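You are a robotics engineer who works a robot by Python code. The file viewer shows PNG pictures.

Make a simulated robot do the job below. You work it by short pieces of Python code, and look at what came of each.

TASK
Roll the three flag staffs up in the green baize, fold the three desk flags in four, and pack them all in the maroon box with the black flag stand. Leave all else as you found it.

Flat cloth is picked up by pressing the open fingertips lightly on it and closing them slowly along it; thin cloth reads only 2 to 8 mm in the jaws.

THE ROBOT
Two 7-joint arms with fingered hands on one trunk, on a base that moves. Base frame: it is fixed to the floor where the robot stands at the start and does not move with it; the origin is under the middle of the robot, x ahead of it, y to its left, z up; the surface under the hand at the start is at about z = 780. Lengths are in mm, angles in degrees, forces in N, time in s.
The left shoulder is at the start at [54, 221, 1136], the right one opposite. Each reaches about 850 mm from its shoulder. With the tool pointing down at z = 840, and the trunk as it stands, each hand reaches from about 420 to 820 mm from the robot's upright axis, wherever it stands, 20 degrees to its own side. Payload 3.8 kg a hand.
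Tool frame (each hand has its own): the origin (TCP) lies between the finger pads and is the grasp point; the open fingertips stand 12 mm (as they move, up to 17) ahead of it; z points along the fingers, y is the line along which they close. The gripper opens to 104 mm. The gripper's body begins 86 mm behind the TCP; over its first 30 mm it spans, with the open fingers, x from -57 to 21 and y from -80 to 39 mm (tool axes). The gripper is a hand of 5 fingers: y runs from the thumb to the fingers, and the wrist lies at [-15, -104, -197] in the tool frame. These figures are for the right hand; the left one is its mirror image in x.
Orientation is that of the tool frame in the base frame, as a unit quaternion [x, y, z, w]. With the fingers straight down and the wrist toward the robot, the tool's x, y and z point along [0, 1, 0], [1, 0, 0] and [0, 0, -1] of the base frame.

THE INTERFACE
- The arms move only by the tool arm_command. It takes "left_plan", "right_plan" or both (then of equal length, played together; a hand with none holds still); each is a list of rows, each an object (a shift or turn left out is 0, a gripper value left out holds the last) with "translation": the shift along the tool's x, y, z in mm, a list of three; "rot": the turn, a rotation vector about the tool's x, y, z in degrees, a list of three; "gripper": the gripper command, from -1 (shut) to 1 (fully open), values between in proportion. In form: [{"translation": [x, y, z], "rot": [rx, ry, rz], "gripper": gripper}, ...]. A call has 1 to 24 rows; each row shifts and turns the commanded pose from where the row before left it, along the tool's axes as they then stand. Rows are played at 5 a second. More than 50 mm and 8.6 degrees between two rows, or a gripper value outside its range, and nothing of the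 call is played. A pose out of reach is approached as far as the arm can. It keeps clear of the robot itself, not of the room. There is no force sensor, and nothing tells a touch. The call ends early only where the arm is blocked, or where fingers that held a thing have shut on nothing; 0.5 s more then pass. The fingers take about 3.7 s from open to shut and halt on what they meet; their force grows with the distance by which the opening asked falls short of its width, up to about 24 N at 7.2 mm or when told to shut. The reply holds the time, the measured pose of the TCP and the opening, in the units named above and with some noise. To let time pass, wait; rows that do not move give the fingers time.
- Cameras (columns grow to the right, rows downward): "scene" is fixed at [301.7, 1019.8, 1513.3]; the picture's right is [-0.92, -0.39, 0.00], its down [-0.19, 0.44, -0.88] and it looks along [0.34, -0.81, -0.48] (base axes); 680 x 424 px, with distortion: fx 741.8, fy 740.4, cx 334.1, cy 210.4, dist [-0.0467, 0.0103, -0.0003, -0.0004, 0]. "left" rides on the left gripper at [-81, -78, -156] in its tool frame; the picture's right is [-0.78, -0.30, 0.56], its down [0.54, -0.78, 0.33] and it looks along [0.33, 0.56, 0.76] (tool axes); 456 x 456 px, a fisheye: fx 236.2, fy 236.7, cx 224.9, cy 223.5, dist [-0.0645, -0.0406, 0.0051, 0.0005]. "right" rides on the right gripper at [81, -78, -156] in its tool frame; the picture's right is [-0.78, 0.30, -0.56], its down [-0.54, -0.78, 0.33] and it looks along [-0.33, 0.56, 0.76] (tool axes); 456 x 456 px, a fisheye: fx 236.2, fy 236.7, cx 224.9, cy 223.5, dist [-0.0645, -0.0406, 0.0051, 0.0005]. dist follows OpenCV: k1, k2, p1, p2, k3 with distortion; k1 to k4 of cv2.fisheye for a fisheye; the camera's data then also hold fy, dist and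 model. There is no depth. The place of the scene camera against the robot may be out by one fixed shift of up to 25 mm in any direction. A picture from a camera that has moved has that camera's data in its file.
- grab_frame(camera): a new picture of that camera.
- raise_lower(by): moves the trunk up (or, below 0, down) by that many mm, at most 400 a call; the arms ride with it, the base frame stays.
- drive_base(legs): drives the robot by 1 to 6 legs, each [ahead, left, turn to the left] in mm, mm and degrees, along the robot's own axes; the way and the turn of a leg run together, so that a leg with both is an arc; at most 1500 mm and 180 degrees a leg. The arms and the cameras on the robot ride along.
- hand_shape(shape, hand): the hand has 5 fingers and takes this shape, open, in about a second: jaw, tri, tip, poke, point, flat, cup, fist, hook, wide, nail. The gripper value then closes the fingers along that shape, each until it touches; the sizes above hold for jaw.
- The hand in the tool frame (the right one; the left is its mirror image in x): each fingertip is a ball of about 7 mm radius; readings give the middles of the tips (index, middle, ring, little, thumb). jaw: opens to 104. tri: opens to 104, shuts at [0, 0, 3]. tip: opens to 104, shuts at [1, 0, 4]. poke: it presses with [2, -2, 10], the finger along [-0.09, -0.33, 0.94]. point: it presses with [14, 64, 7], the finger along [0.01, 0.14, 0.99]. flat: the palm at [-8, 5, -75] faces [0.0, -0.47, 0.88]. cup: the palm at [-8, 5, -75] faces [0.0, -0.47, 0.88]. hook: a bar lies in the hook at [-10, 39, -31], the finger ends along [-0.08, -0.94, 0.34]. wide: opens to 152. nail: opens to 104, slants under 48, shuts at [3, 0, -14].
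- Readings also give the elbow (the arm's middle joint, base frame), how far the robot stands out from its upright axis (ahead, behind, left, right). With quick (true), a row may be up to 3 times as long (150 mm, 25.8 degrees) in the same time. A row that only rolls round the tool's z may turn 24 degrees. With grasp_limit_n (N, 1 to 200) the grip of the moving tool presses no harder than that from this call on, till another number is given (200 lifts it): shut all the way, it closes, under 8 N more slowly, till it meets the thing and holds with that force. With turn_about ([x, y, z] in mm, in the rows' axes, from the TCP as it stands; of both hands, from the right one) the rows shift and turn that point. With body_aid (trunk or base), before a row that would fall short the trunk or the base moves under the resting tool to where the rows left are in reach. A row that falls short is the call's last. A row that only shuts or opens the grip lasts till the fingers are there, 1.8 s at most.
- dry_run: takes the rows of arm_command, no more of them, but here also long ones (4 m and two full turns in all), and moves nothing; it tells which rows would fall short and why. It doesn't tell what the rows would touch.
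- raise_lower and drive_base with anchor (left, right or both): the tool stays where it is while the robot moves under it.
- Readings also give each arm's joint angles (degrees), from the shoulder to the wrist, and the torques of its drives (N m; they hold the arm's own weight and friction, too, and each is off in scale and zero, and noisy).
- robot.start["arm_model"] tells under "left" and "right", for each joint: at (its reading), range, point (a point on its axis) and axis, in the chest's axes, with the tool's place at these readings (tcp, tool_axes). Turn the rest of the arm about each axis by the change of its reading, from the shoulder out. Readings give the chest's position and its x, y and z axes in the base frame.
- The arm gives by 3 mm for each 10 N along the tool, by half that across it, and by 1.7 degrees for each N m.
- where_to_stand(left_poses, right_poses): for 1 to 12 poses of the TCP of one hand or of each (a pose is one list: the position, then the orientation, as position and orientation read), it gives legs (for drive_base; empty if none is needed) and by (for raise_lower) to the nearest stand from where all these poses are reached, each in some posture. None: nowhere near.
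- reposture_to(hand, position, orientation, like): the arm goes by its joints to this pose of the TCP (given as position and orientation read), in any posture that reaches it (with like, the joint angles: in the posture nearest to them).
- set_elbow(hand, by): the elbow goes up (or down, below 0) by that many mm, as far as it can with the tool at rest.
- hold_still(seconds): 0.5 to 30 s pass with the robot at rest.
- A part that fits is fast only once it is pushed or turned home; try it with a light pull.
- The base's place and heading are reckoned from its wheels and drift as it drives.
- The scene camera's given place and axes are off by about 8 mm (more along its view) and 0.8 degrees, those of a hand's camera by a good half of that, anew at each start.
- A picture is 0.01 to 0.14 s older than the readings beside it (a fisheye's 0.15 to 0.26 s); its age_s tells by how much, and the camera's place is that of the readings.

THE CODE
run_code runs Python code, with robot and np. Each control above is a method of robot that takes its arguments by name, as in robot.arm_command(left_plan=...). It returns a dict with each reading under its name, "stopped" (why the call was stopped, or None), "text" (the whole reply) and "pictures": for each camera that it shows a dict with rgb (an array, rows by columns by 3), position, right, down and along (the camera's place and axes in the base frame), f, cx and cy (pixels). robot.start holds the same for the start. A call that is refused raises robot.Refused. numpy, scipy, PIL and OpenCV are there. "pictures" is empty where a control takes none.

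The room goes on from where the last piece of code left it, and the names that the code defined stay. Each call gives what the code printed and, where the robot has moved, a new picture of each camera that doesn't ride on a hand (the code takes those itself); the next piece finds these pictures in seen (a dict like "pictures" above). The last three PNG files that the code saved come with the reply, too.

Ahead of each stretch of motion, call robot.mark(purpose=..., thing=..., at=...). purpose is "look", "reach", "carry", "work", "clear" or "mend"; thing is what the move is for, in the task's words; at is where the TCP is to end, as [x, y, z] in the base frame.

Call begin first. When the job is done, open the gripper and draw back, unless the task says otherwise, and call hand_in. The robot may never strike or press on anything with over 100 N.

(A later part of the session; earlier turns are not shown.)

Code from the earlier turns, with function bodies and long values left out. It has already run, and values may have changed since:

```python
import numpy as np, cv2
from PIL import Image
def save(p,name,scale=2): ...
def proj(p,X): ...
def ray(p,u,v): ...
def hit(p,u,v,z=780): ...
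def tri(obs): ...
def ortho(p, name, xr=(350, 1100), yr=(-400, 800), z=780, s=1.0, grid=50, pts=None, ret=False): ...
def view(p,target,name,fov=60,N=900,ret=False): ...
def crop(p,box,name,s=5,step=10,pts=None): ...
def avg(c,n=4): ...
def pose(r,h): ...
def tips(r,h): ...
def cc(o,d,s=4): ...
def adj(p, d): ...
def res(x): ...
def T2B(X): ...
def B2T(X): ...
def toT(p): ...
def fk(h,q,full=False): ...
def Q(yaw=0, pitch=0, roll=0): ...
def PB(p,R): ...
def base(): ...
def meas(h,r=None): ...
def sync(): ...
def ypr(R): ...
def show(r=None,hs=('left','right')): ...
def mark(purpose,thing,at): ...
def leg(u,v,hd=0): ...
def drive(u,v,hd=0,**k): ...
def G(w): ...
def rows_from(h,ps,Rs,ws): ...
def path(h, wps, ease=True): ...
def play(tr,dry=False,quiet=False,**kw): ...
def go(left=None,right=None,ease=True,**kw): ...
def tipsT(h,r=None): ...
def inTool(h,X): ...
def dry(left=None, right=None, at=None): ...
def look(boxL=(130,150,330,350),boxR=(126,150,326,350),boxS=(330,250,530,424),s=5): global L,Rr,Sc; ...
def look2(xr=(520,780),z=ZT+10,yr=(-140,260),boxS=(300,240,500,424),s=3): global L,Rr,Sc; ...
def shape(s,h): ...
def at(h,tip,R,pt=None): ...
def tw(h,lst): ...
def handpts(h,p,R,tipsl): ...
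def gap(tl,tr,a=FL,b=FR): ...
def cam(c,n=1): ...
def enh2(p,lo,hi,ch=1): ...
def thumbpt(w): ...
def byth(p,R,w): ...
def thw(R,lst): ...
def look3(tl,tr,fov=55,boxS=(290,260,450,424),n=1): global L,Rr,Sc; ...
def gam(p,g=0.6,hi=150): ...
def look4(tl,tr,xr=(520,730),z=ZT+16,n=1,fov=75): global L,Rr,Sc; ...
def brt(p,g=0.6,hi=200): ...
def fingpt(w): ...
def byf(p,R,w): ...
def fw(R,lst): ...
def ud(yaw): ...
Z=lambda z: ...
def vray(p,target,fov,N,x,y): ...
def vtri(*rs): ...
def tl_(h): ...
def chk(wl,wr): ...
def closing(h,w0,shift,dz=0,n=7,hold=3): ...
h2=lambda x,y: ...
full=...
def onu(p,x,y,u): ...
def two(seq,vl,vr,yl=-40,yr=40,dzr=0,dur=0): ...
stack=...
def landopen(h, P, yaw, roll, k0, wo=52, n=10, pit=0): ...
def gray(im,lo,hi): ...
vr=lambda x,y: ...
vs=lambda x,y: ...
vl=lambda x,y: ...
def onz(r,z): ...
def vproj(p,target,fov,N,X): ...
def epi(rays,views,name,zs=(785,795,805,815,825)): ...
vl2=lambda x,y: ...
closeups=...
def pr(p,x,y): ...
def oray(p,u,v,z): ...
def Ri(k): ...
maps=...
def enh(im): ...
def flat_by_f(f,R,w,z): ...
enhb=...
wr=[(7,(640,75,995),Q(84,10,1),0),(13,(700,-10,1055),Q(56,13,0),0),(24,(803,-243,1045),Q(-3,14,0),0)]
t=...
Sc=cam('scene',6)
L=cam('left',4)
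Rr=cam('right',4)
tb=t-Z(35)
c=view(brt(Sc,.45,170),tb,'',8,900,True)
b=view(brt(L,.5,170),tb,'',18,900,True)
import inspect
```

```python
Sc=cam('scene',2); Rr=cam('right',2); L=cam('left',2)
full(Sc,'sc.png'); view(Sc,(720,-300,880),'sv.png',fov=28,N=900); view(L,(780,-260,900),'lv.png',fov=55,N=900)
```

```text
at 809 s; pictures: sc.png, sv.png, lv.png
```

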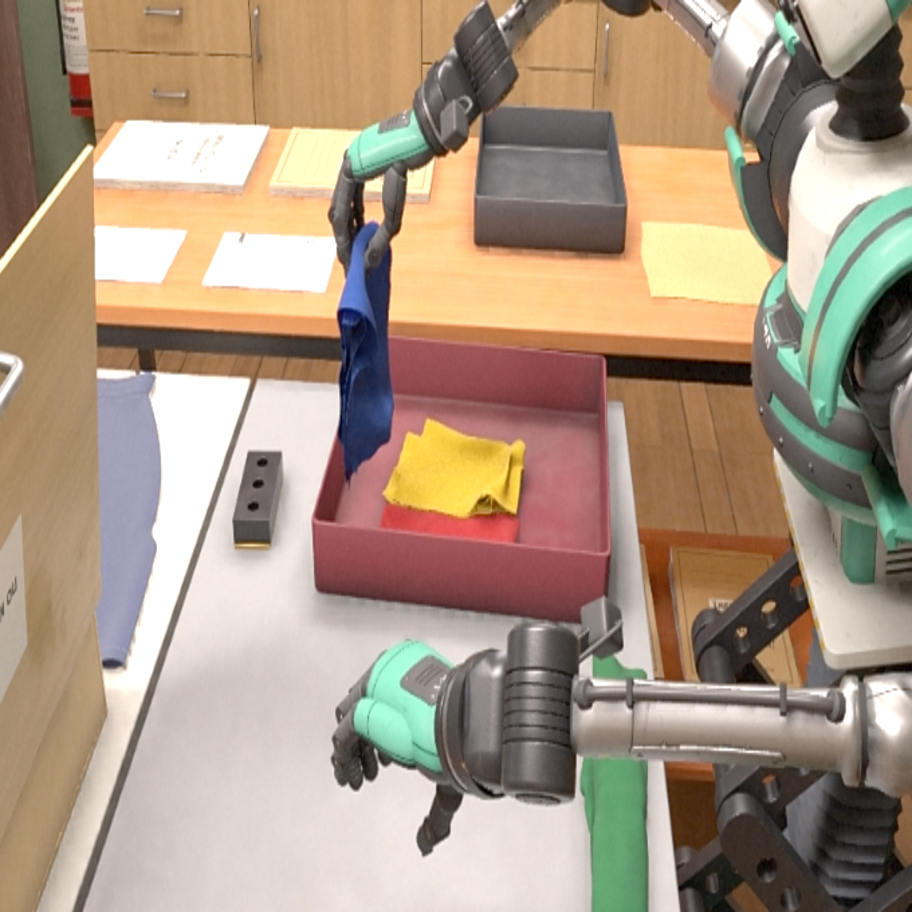

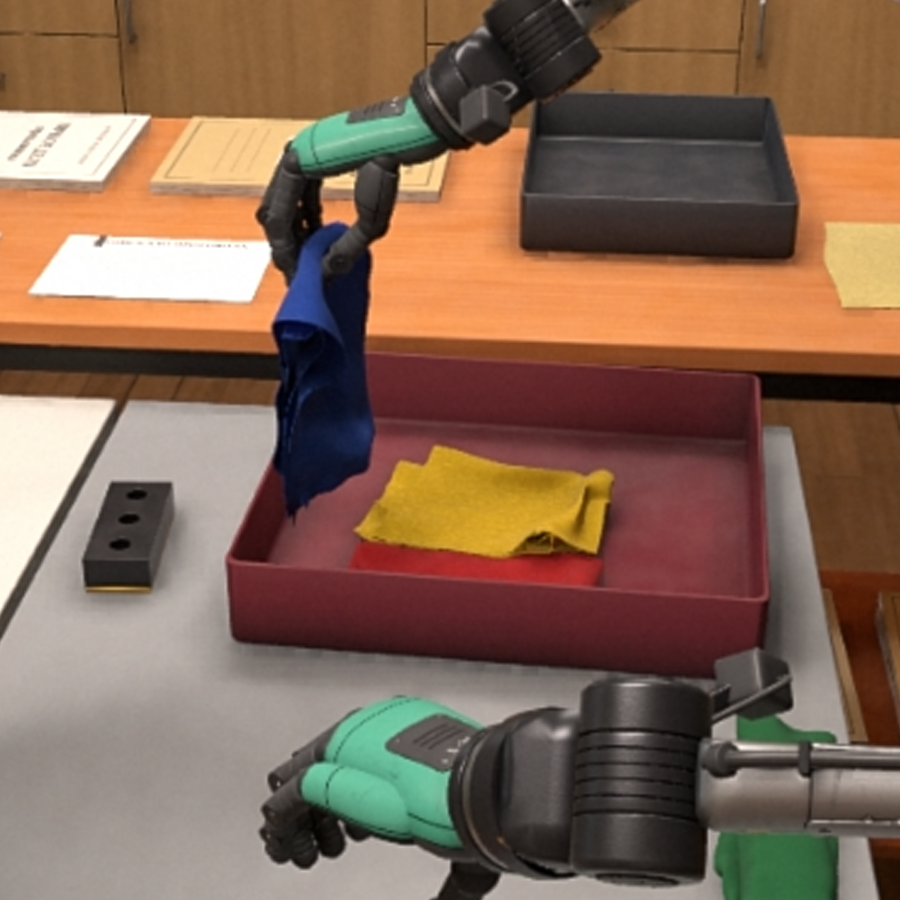

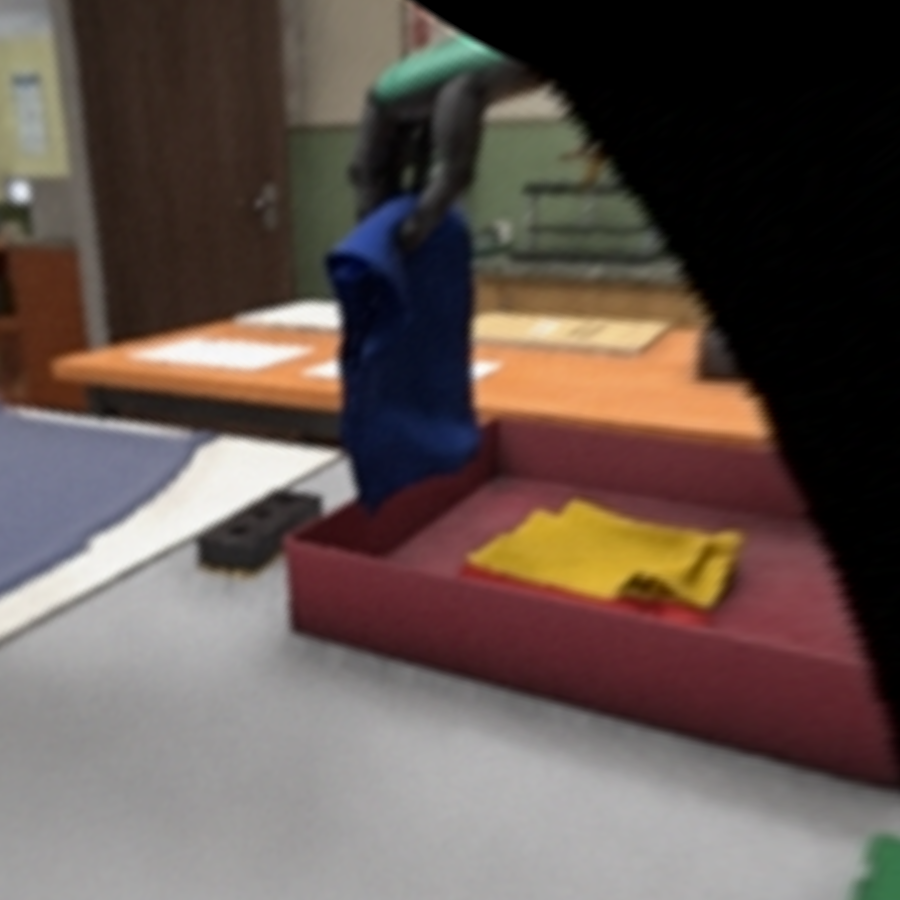

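```python
wr=[(3,(808,-243,1000),Q(-3,13,0),None),(5,(802,-243,968),Q(-3,12,0),None),(8,(760,-241,948),Q(-3,12,0),None),(12,(694,-239,890),Q(-3,15,0),None),(17,(644,-238,834),Q(-3,21,0),None)]
print(chk(None,wr))
view(Rr,(760,-260,860),'rv.png',fov=80,N=900)
ortho(brt(Rr,.8,230),'ro.png',(470,900),(-540,-130),792,2.0,50)
```

```text
min gap 360.0 reach True
True
at 809 s; pictures: scene, rv.png, ro.png
```

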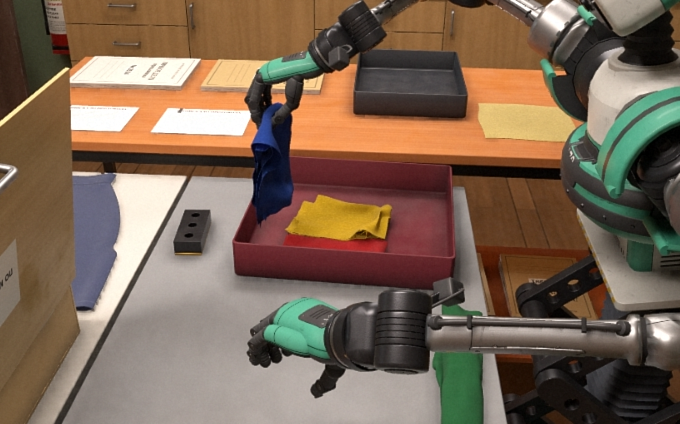

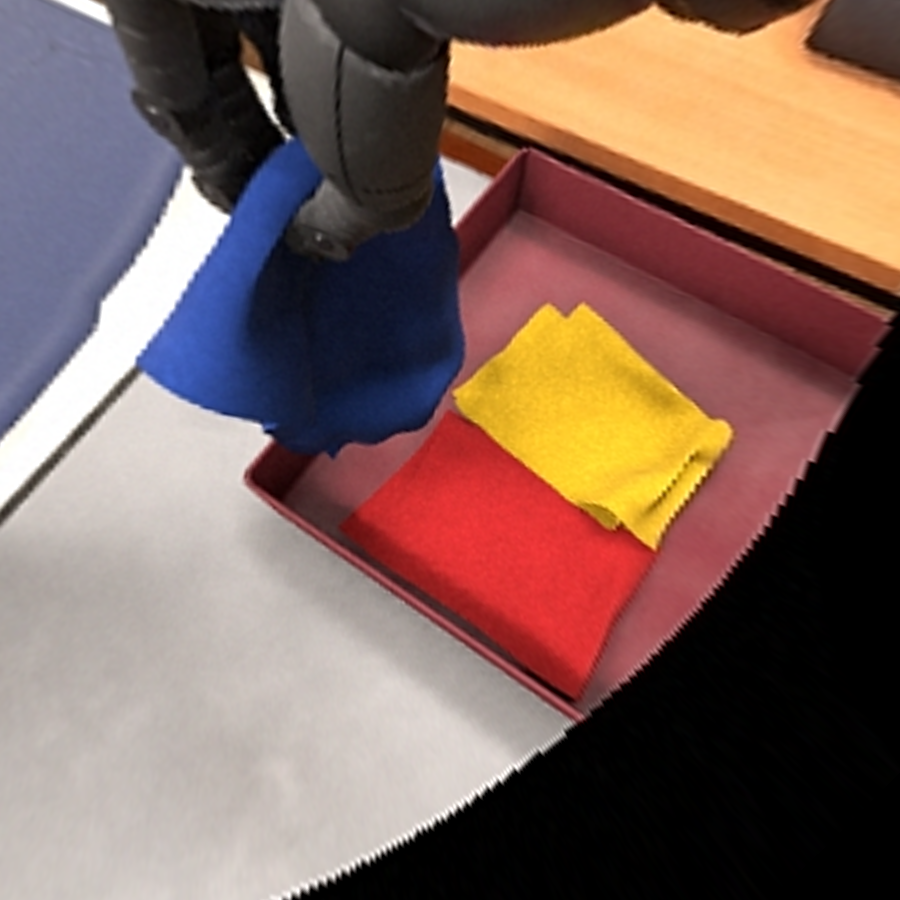

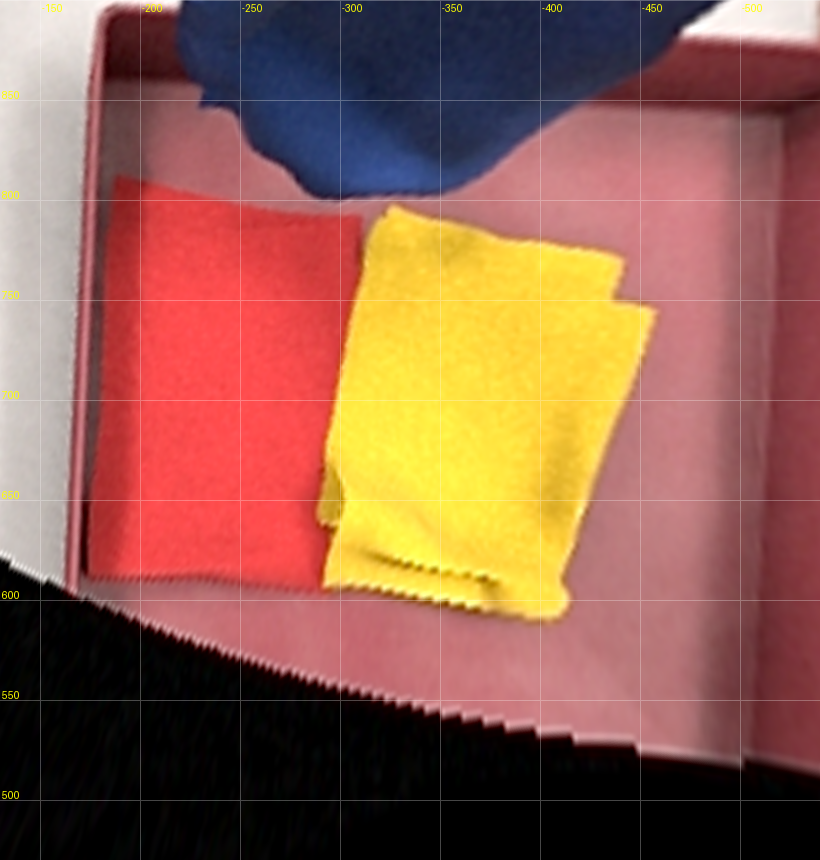

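```python
mark('carry','blue flag',(644,-244,834))
wr=[(3,(806,-248,1000),Q(-3,13,0),None),(5,(798,-248,970),Q(-3,12,0),None),(8,(758,-247,950),Q(-3,12,0),None),(10,(728,-246,926),Q(-3,13,0),None)]
r=go(right=wr); show(r,('right',))
Sc=cam('scene',2); Rr=cam('right',2); L=cam('left',2)
view(brt(Sc,.8,230),(740,-260,850),'a.png',fov=20,N=900); view(brt(L,.8,230),(760,-240,860),'b.png',fov=45,N=900); stack(['a.png','b.png'],'s.png',1)
view(brt(Rr,.8,230),(760,-250,830),'rv.png',fov=80,N=900)
```

```text
t 811.6 stopped None base [ 2.020e+02 -1.235e+02 -1.000e-01] chest [ 218. -124. 1145.] bow 8.1
right [ 728.2 -245.3  925.1] [-3.  12.8 -0.3] err [ 0.2  0.7 -0.9] w 10.7 q [119, 47, -119, 125, 40, -68, 97] elb [ 467. -541. 1201.]
   tips [[5.6, 12.2, 2.7], [-9.7, 11.6, 3.0], [-28.1, 9.9, -0.7], [-44.0, 10.9, -11.8], [0.4, -3.0, 0.0]] tq [11.68, -0.32, 7.45, -1.65, -0.86, -0.14, -0.05]
t 811.6 stopped None base [ 2.020e+02 -1.235e+02 -1.000e-01] chest [ 218. -124. 1145.] bow 8.1
right [ 728.2 -245.3  925.1] [-3.  12.8 -0.3] err [ 0.2  0.7 -0.9] w 10.7 q [119, 47, -119, 125, 40, -68, 97] elb [ 467. -541. 1201.]
   tips [[5.6, 12.2, 2.7], [-9.7, 11.6, 3.0], [-28.1, 9.9, -0.7], [-44.0, 10.9, -11.8], [0.4, -3.0, 0.0]] tq [11.68, -0.32, 7.45, -1.65, -0.86, -0.14, -0.05]
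at 812 s; pictures: scene, s.png, rv.png
```

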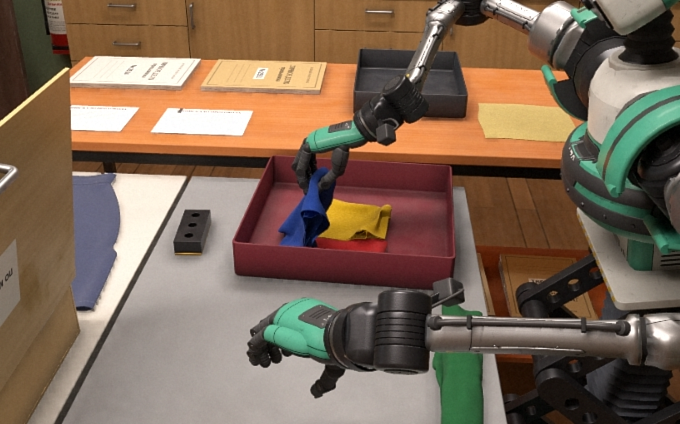

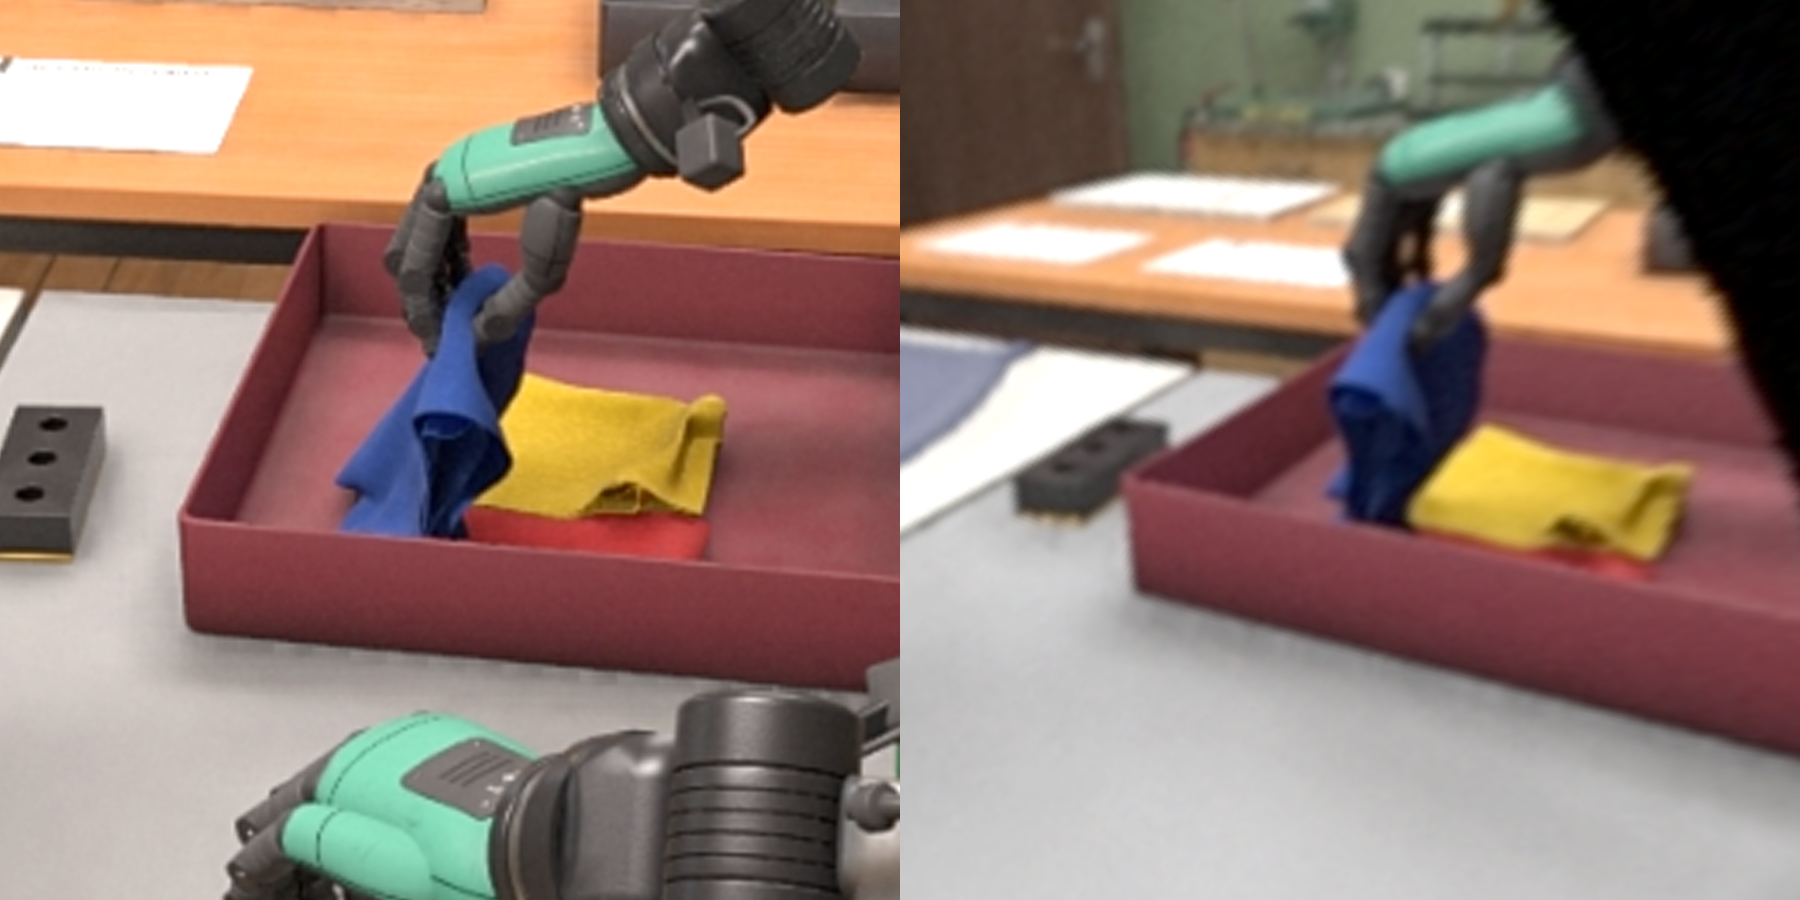

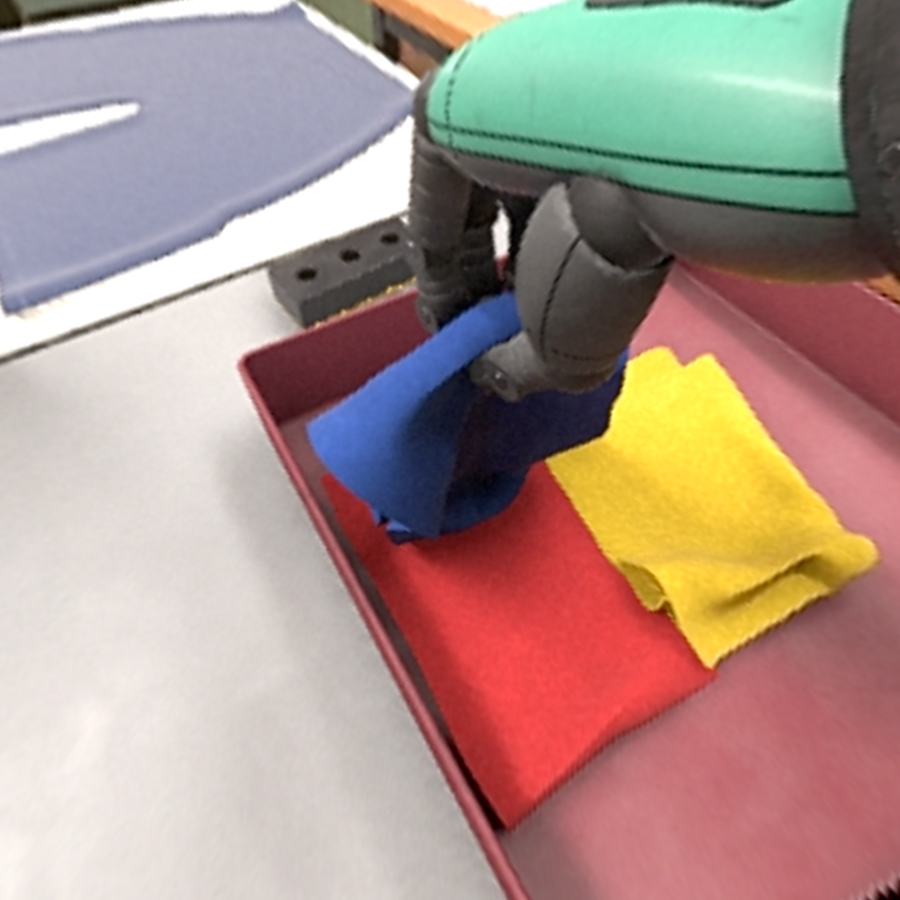

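```python
Rr=cam('right',6); L=cam('left',6); Sc=cam('scene',4)
view(brt(Rr,.55,200),(760,-235,820),'a.png',fov=36,N=900); view(brt(L,.55,200),(765,-230,850),'b.png',fov=24,N=900); stack(['a.png','b.png'],'s.png',1)
view(brt(Sc,.55,200),(765,-230,850),'c.png',fov=10,N=900)
ortho(brt(Rr,.6,230),'ro.png',(600,900),(-400,-130),795,3.0,50)
```

```text
at 812 s; pictures: s.png, c.png, ro.png
```

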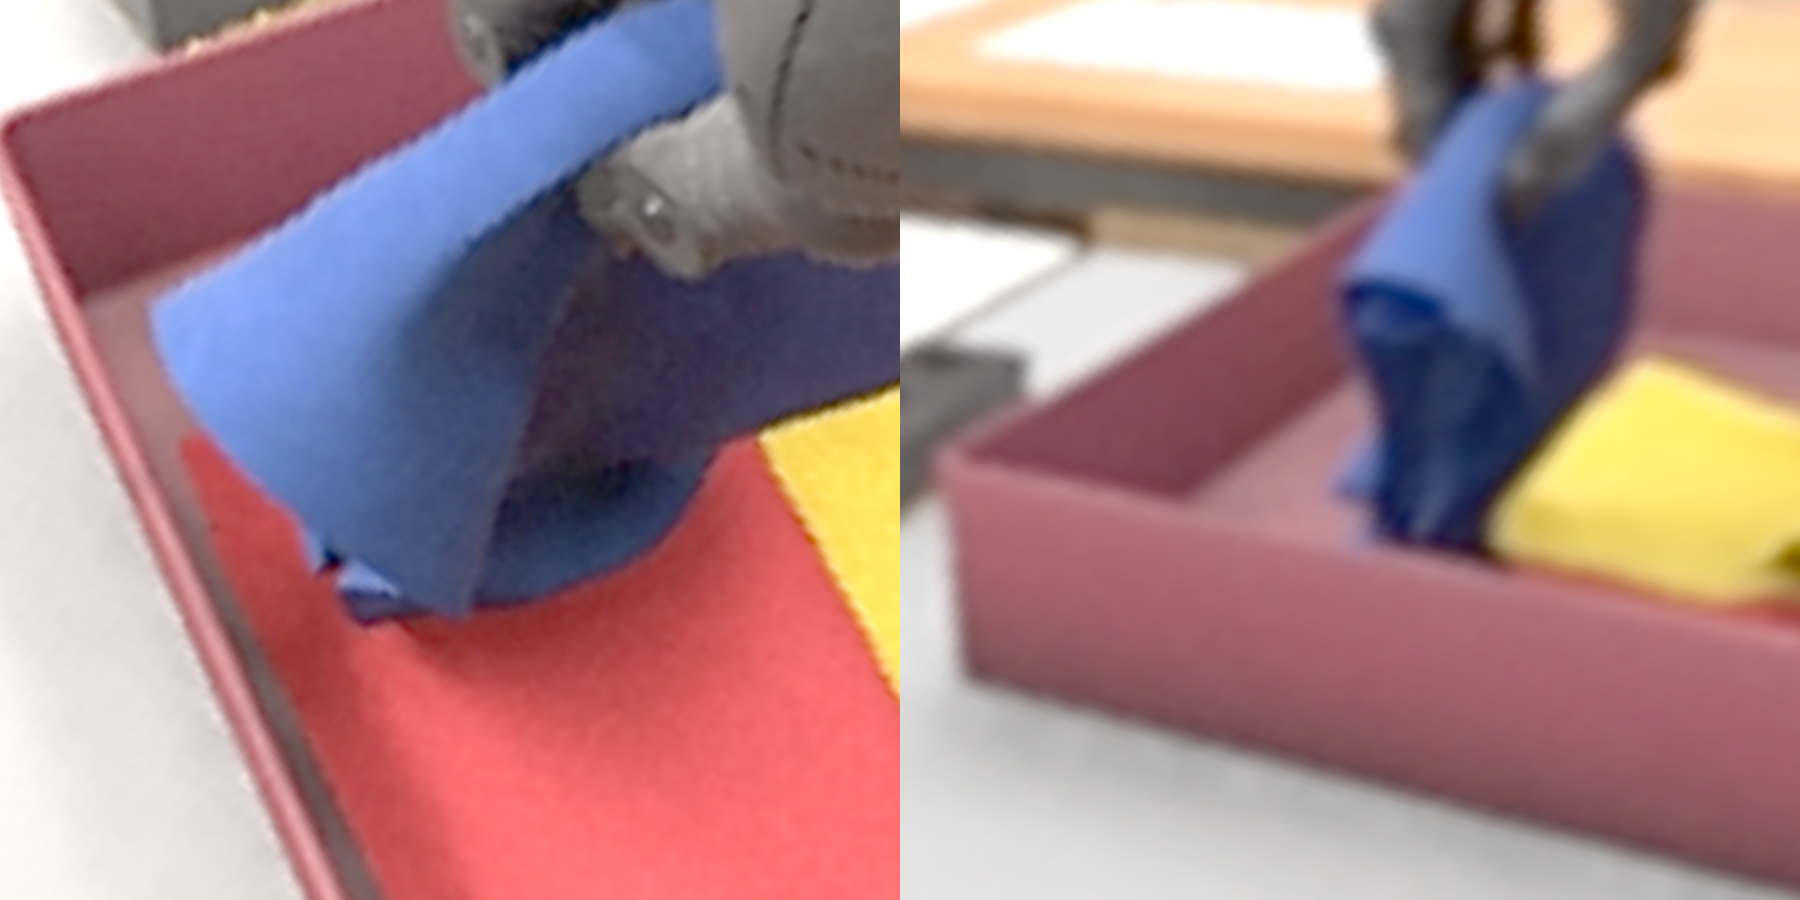

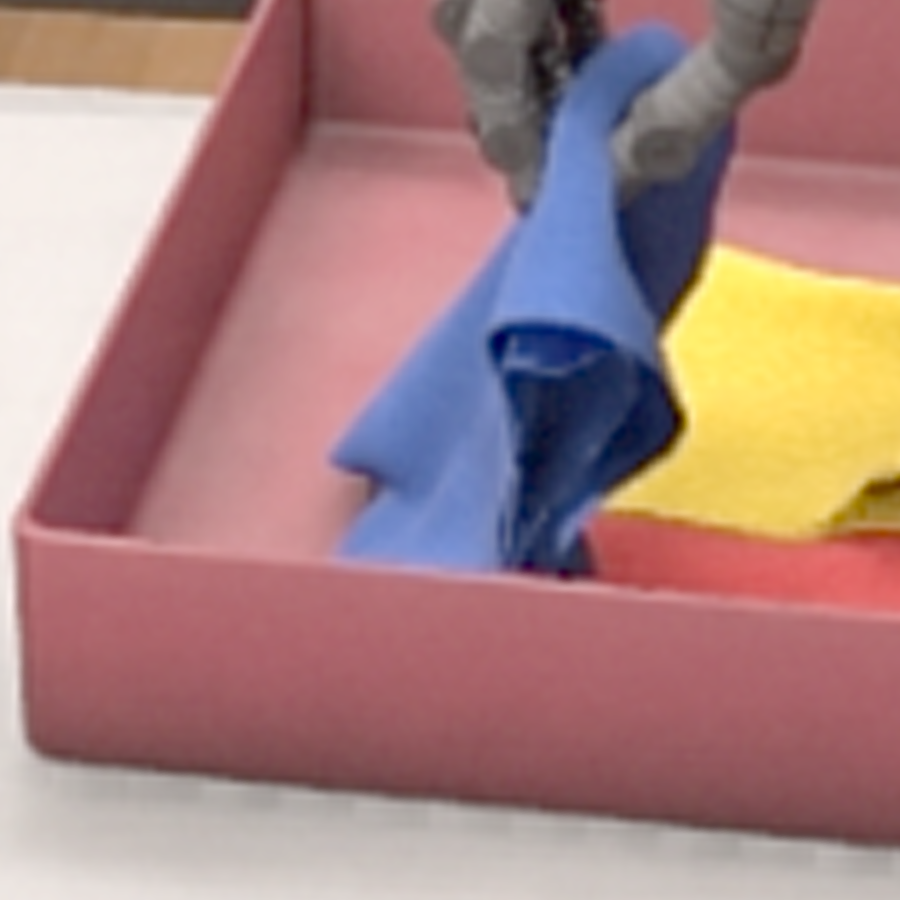

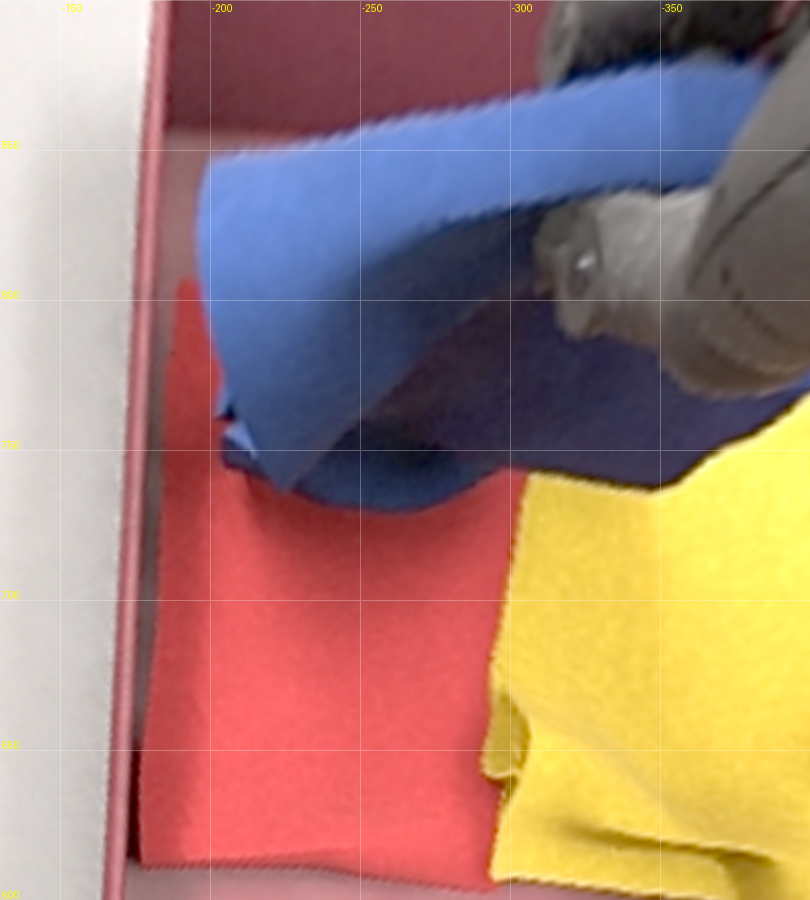

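```python
wr=[(3,(686,-245,904),Q(-3,14,0),None),(6,(650,-244,870),Q(-3,17,0),None),(9,(630,-243,838),Q(-3,21,0),None)]
if chk(None,wr):
    r=go(right=wr)
    Sc=cam('scene',4); Rr=cam('right',4); L=cam('left',4)
    view(brt(Sc,.6,200),(710,-250,830),'a.png',fov=14,N=900); view(brt(L,.6,200),(710,-240,840),'b.png',fov=36,N=900); stack(['a.png','b.png'],'s.png',1)
    view(brt(Rr,.6,200),(700,-250,810),'rv.png',fov=80,N=900)
```

```text
min gap 368.0 reach True
t 814.2 stopped None base [ 2.020e+02 -1.235e+02 -1.000e-01] chest [ 218. -124. 1144.] bow 8.2
right [ 629.9 -241.8  837.8] [-2.9 21.   0.2] err [-0.1  1.2 -0.2] w 10.7 q [100, 48, -127, 140, 5, -86, 115] elb [ 471. -546. 1125.]
   tips [[5.6, 12.2, 2.7], [-9.7, 11.6, 3.0], [-28.1, 9.9, -0.7], [-42.1, 10.8, -11.7], [0.4, -3.0, 0.0]] tq [10.24, 0.73, 5.82, 1.47, -0.9, -0.44, -0.08]
at 814 s; pictures: scene, s.png, rv.png
```

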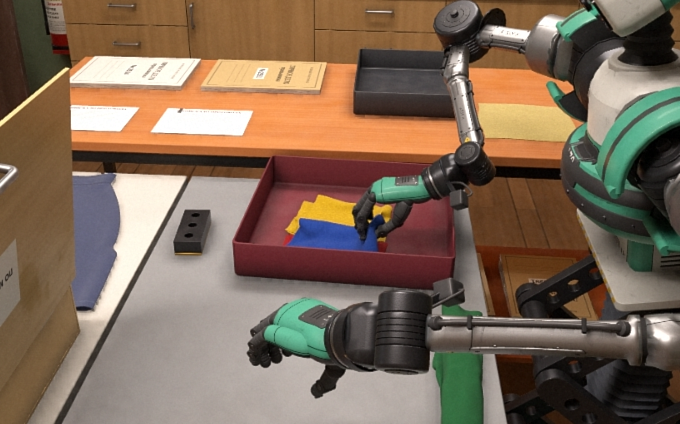

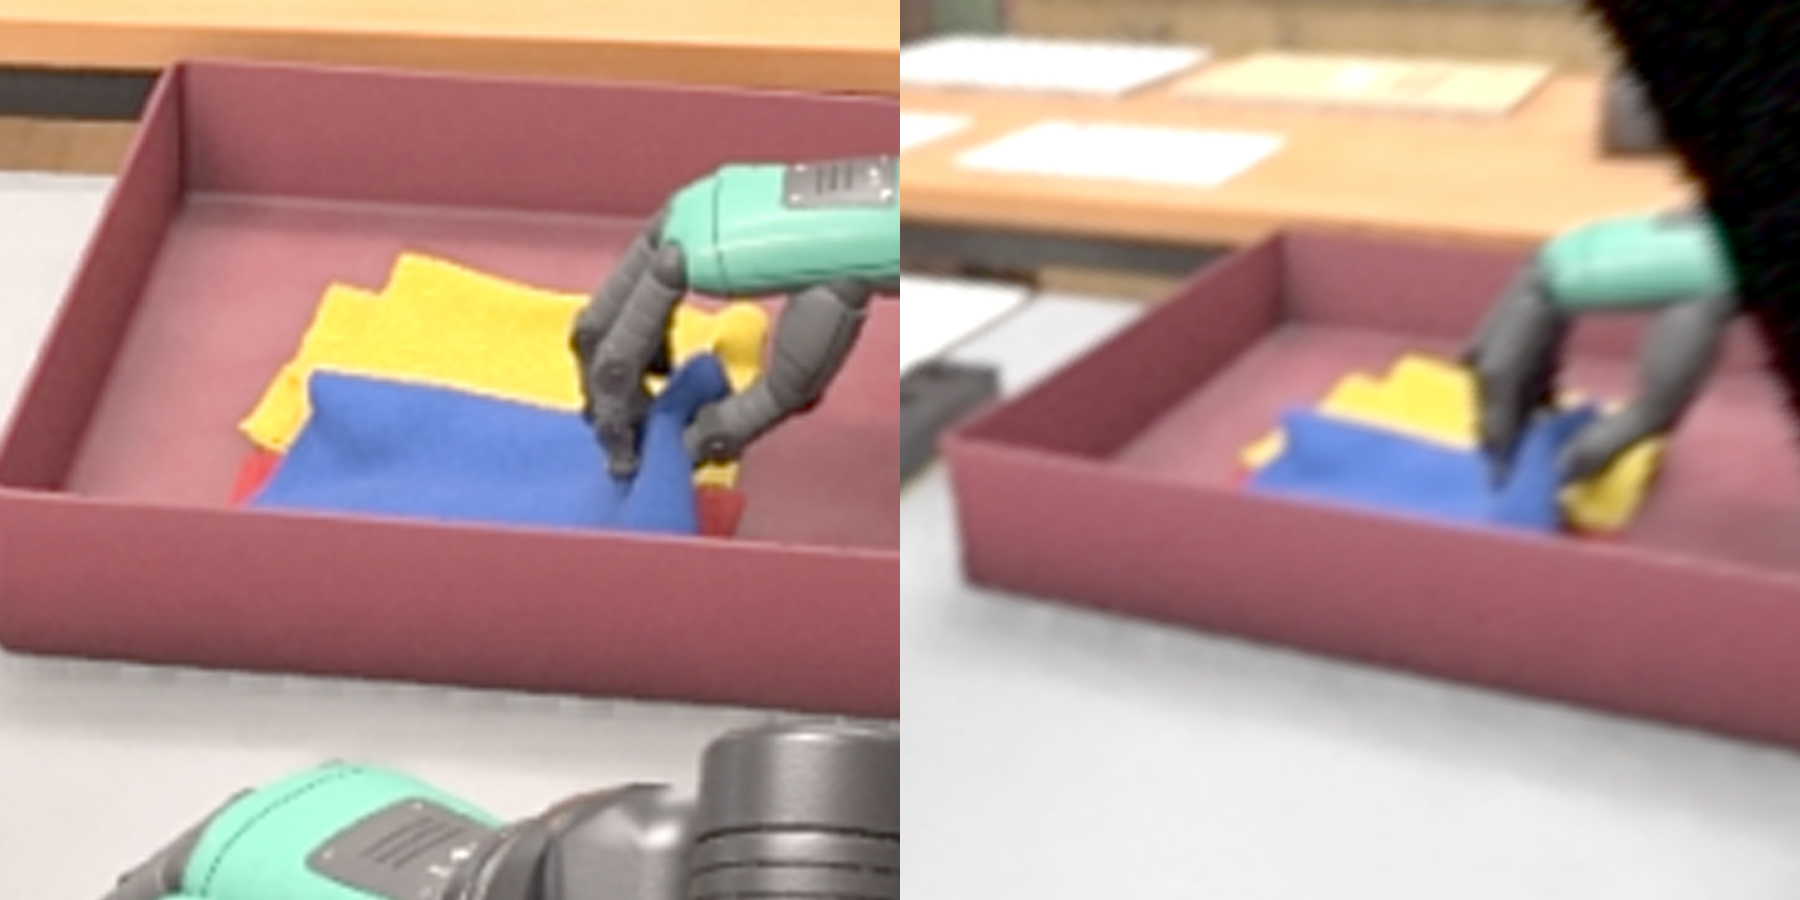

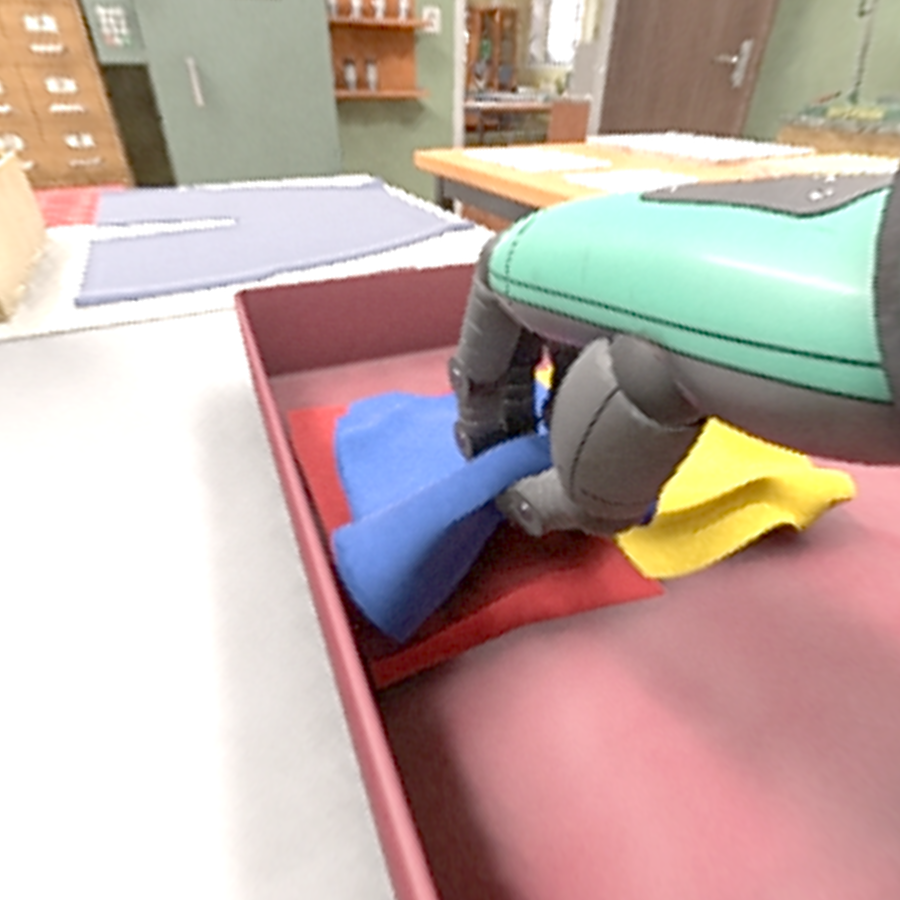

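```python
wr=[(2,(627,-243,830),Q(-3,19,0),16),(7,(620,-243,829),Q(-3,14,0),44),(11,(630,-244,880),Q(-3,9,0),52),(16,(700,-256,960),Q(-1,10,0),60)]
if chk(None,wr):
    mark('clear','blue flag',(700,-256,960))
    r=go(right=wr)
    Sc=cam('scene',4); Rr=cam('right',4); L=cam('left',4)
    view(brt(Sc,.6,200),(710,-250,830),'a.png',fov=14,N=900); view(brt(Rr,.6,200),(700,-290,800),'b.png',fov=70,N=900); stack(['a.png','b.png'],'s.png',1)
    ortho(brt(Rr,.8,230),'ro.png',(470,1030),(-560,-130),795,2.0,50)
for pt in (8,12,16):
    dry(right=[((900,-282,920),Q(4,pt,0)),((967,-280,850),Q(4,pt,0)),((967,-280,802),Q(4,pt,0))])
```

```text
min gap 371.0 reach True
t 818.4 stopped None base [ 2.020e+02 -1.235e+02 -1.000e-01] chest [ 218. -124. 1145.] bow 8.1
right [ 700.  -255.1  958.5] [-1.1 10.  -0.1] err [-0.   0.9 -1.5] w 59.8 q [118, 55, -110, 130, 47, -72, 87] elb [ 441. -569. 1192.]
   tips [[6.2, 37.6, 4.7], [-11.3, 36.8, 4.4], [-28.6, 38.0, 0.9], [-43.3, 40.0, -11.7], [-0.3, -37.6, 3.1]] tq [10.87, -0.3, 7.4, -1.54, -0.93, 0.03, -0.04]
every row is in reach
--
every row is in reach
--
every row is in reach
--
at 818 s; pictures: scene, s.png, ro.png
```

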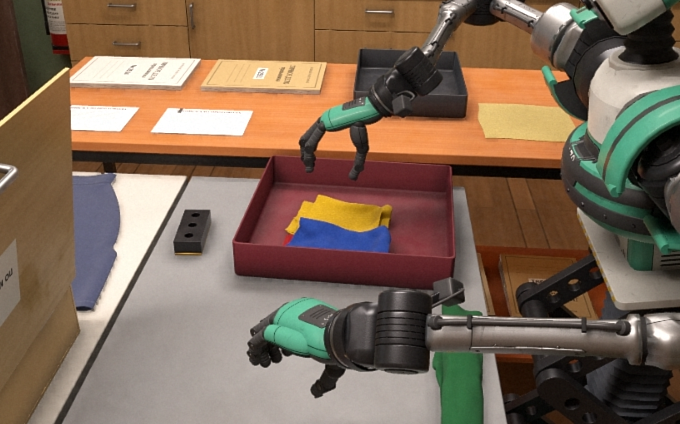

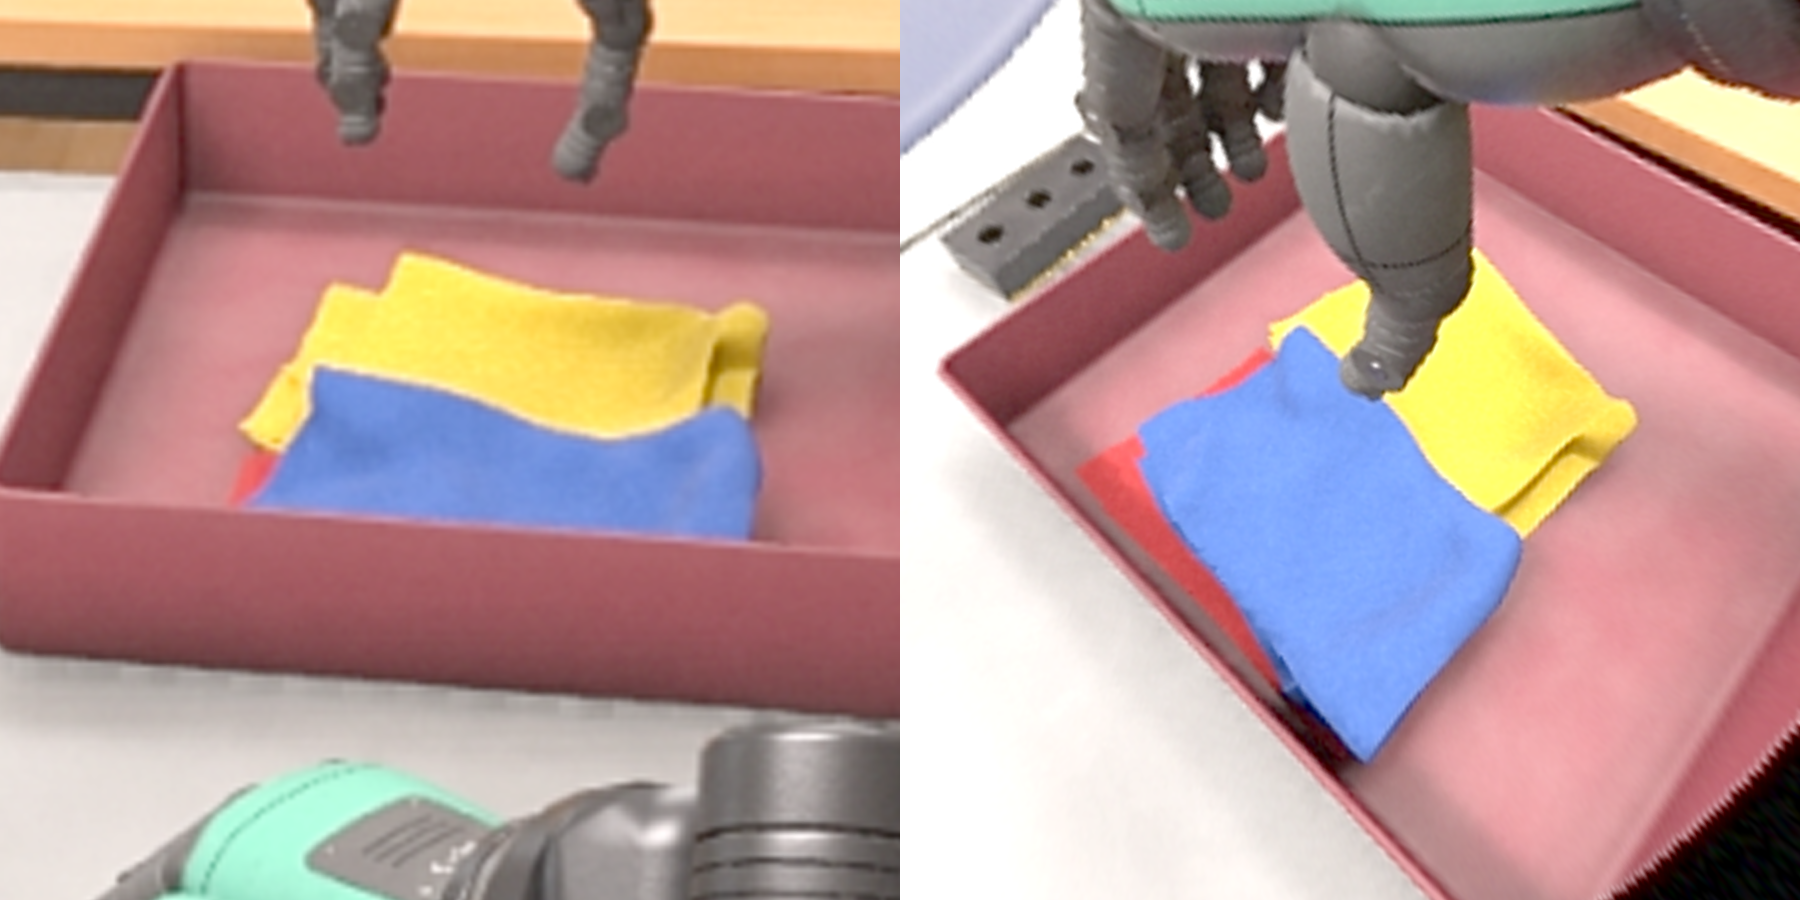

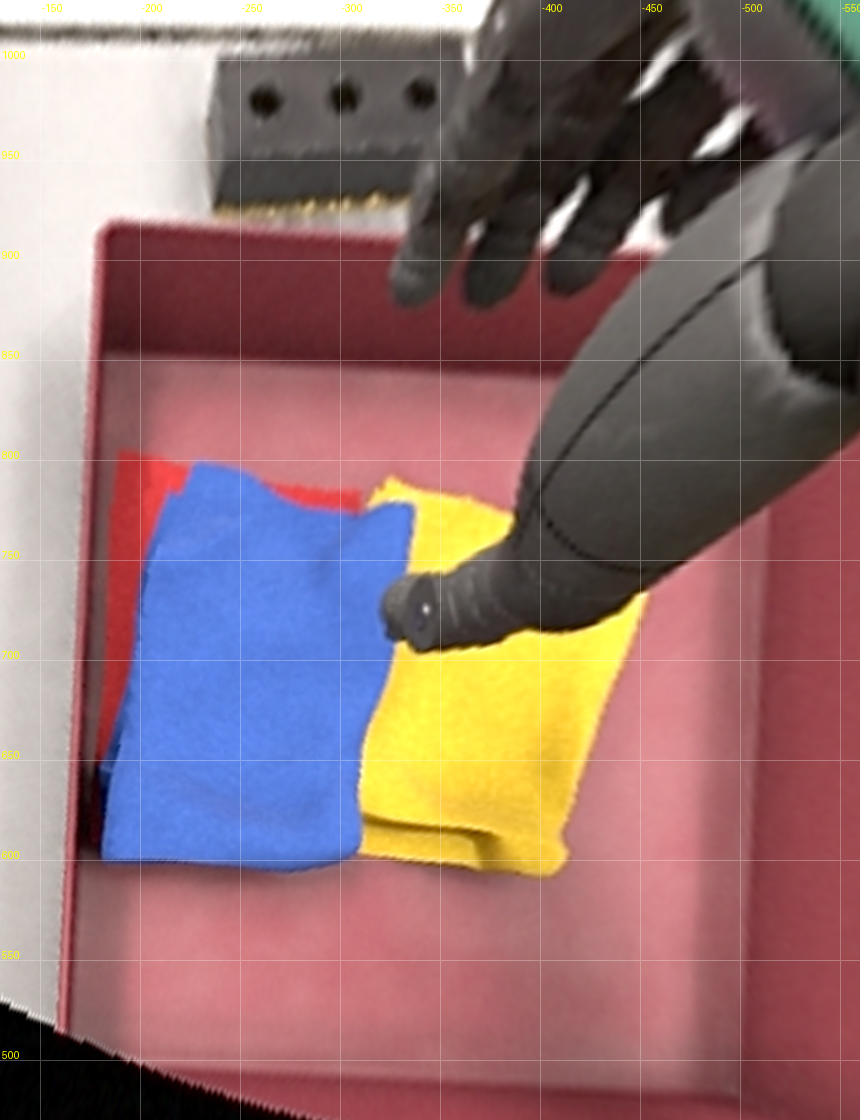

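```python
R0=Rr
ortho(brt(Rr,.5,230),'a.png',(900,1030),(-380,-200),814,5.0,10);ortho(brt(Sc,.5,230),'b.png',(900,1030),(-380,-200),814,5.0,10);stack(['a.png','b.png'],'s.png',1)
ortho(brt(Rr,.8,230),'a.png',(730,890),(-540,-300),785,3.5,20);ortho(brt(Sc,.8,230),'b.png',(730,890),(-540,-300),785,3.5,20);stack(['a.png','b.png'],'s2.png',1)
for pt in (0,4):
    dry(right=[((900,-282,920),Q(4,pt,0)),((967,-280,850),Q(4,pt,0)),((967,-280,802),Q(4,pt,0))])
```

```text
every row is in reach
--
every row is in reach
--
at 818 s; pictures: scene, s.png, s2.png
```

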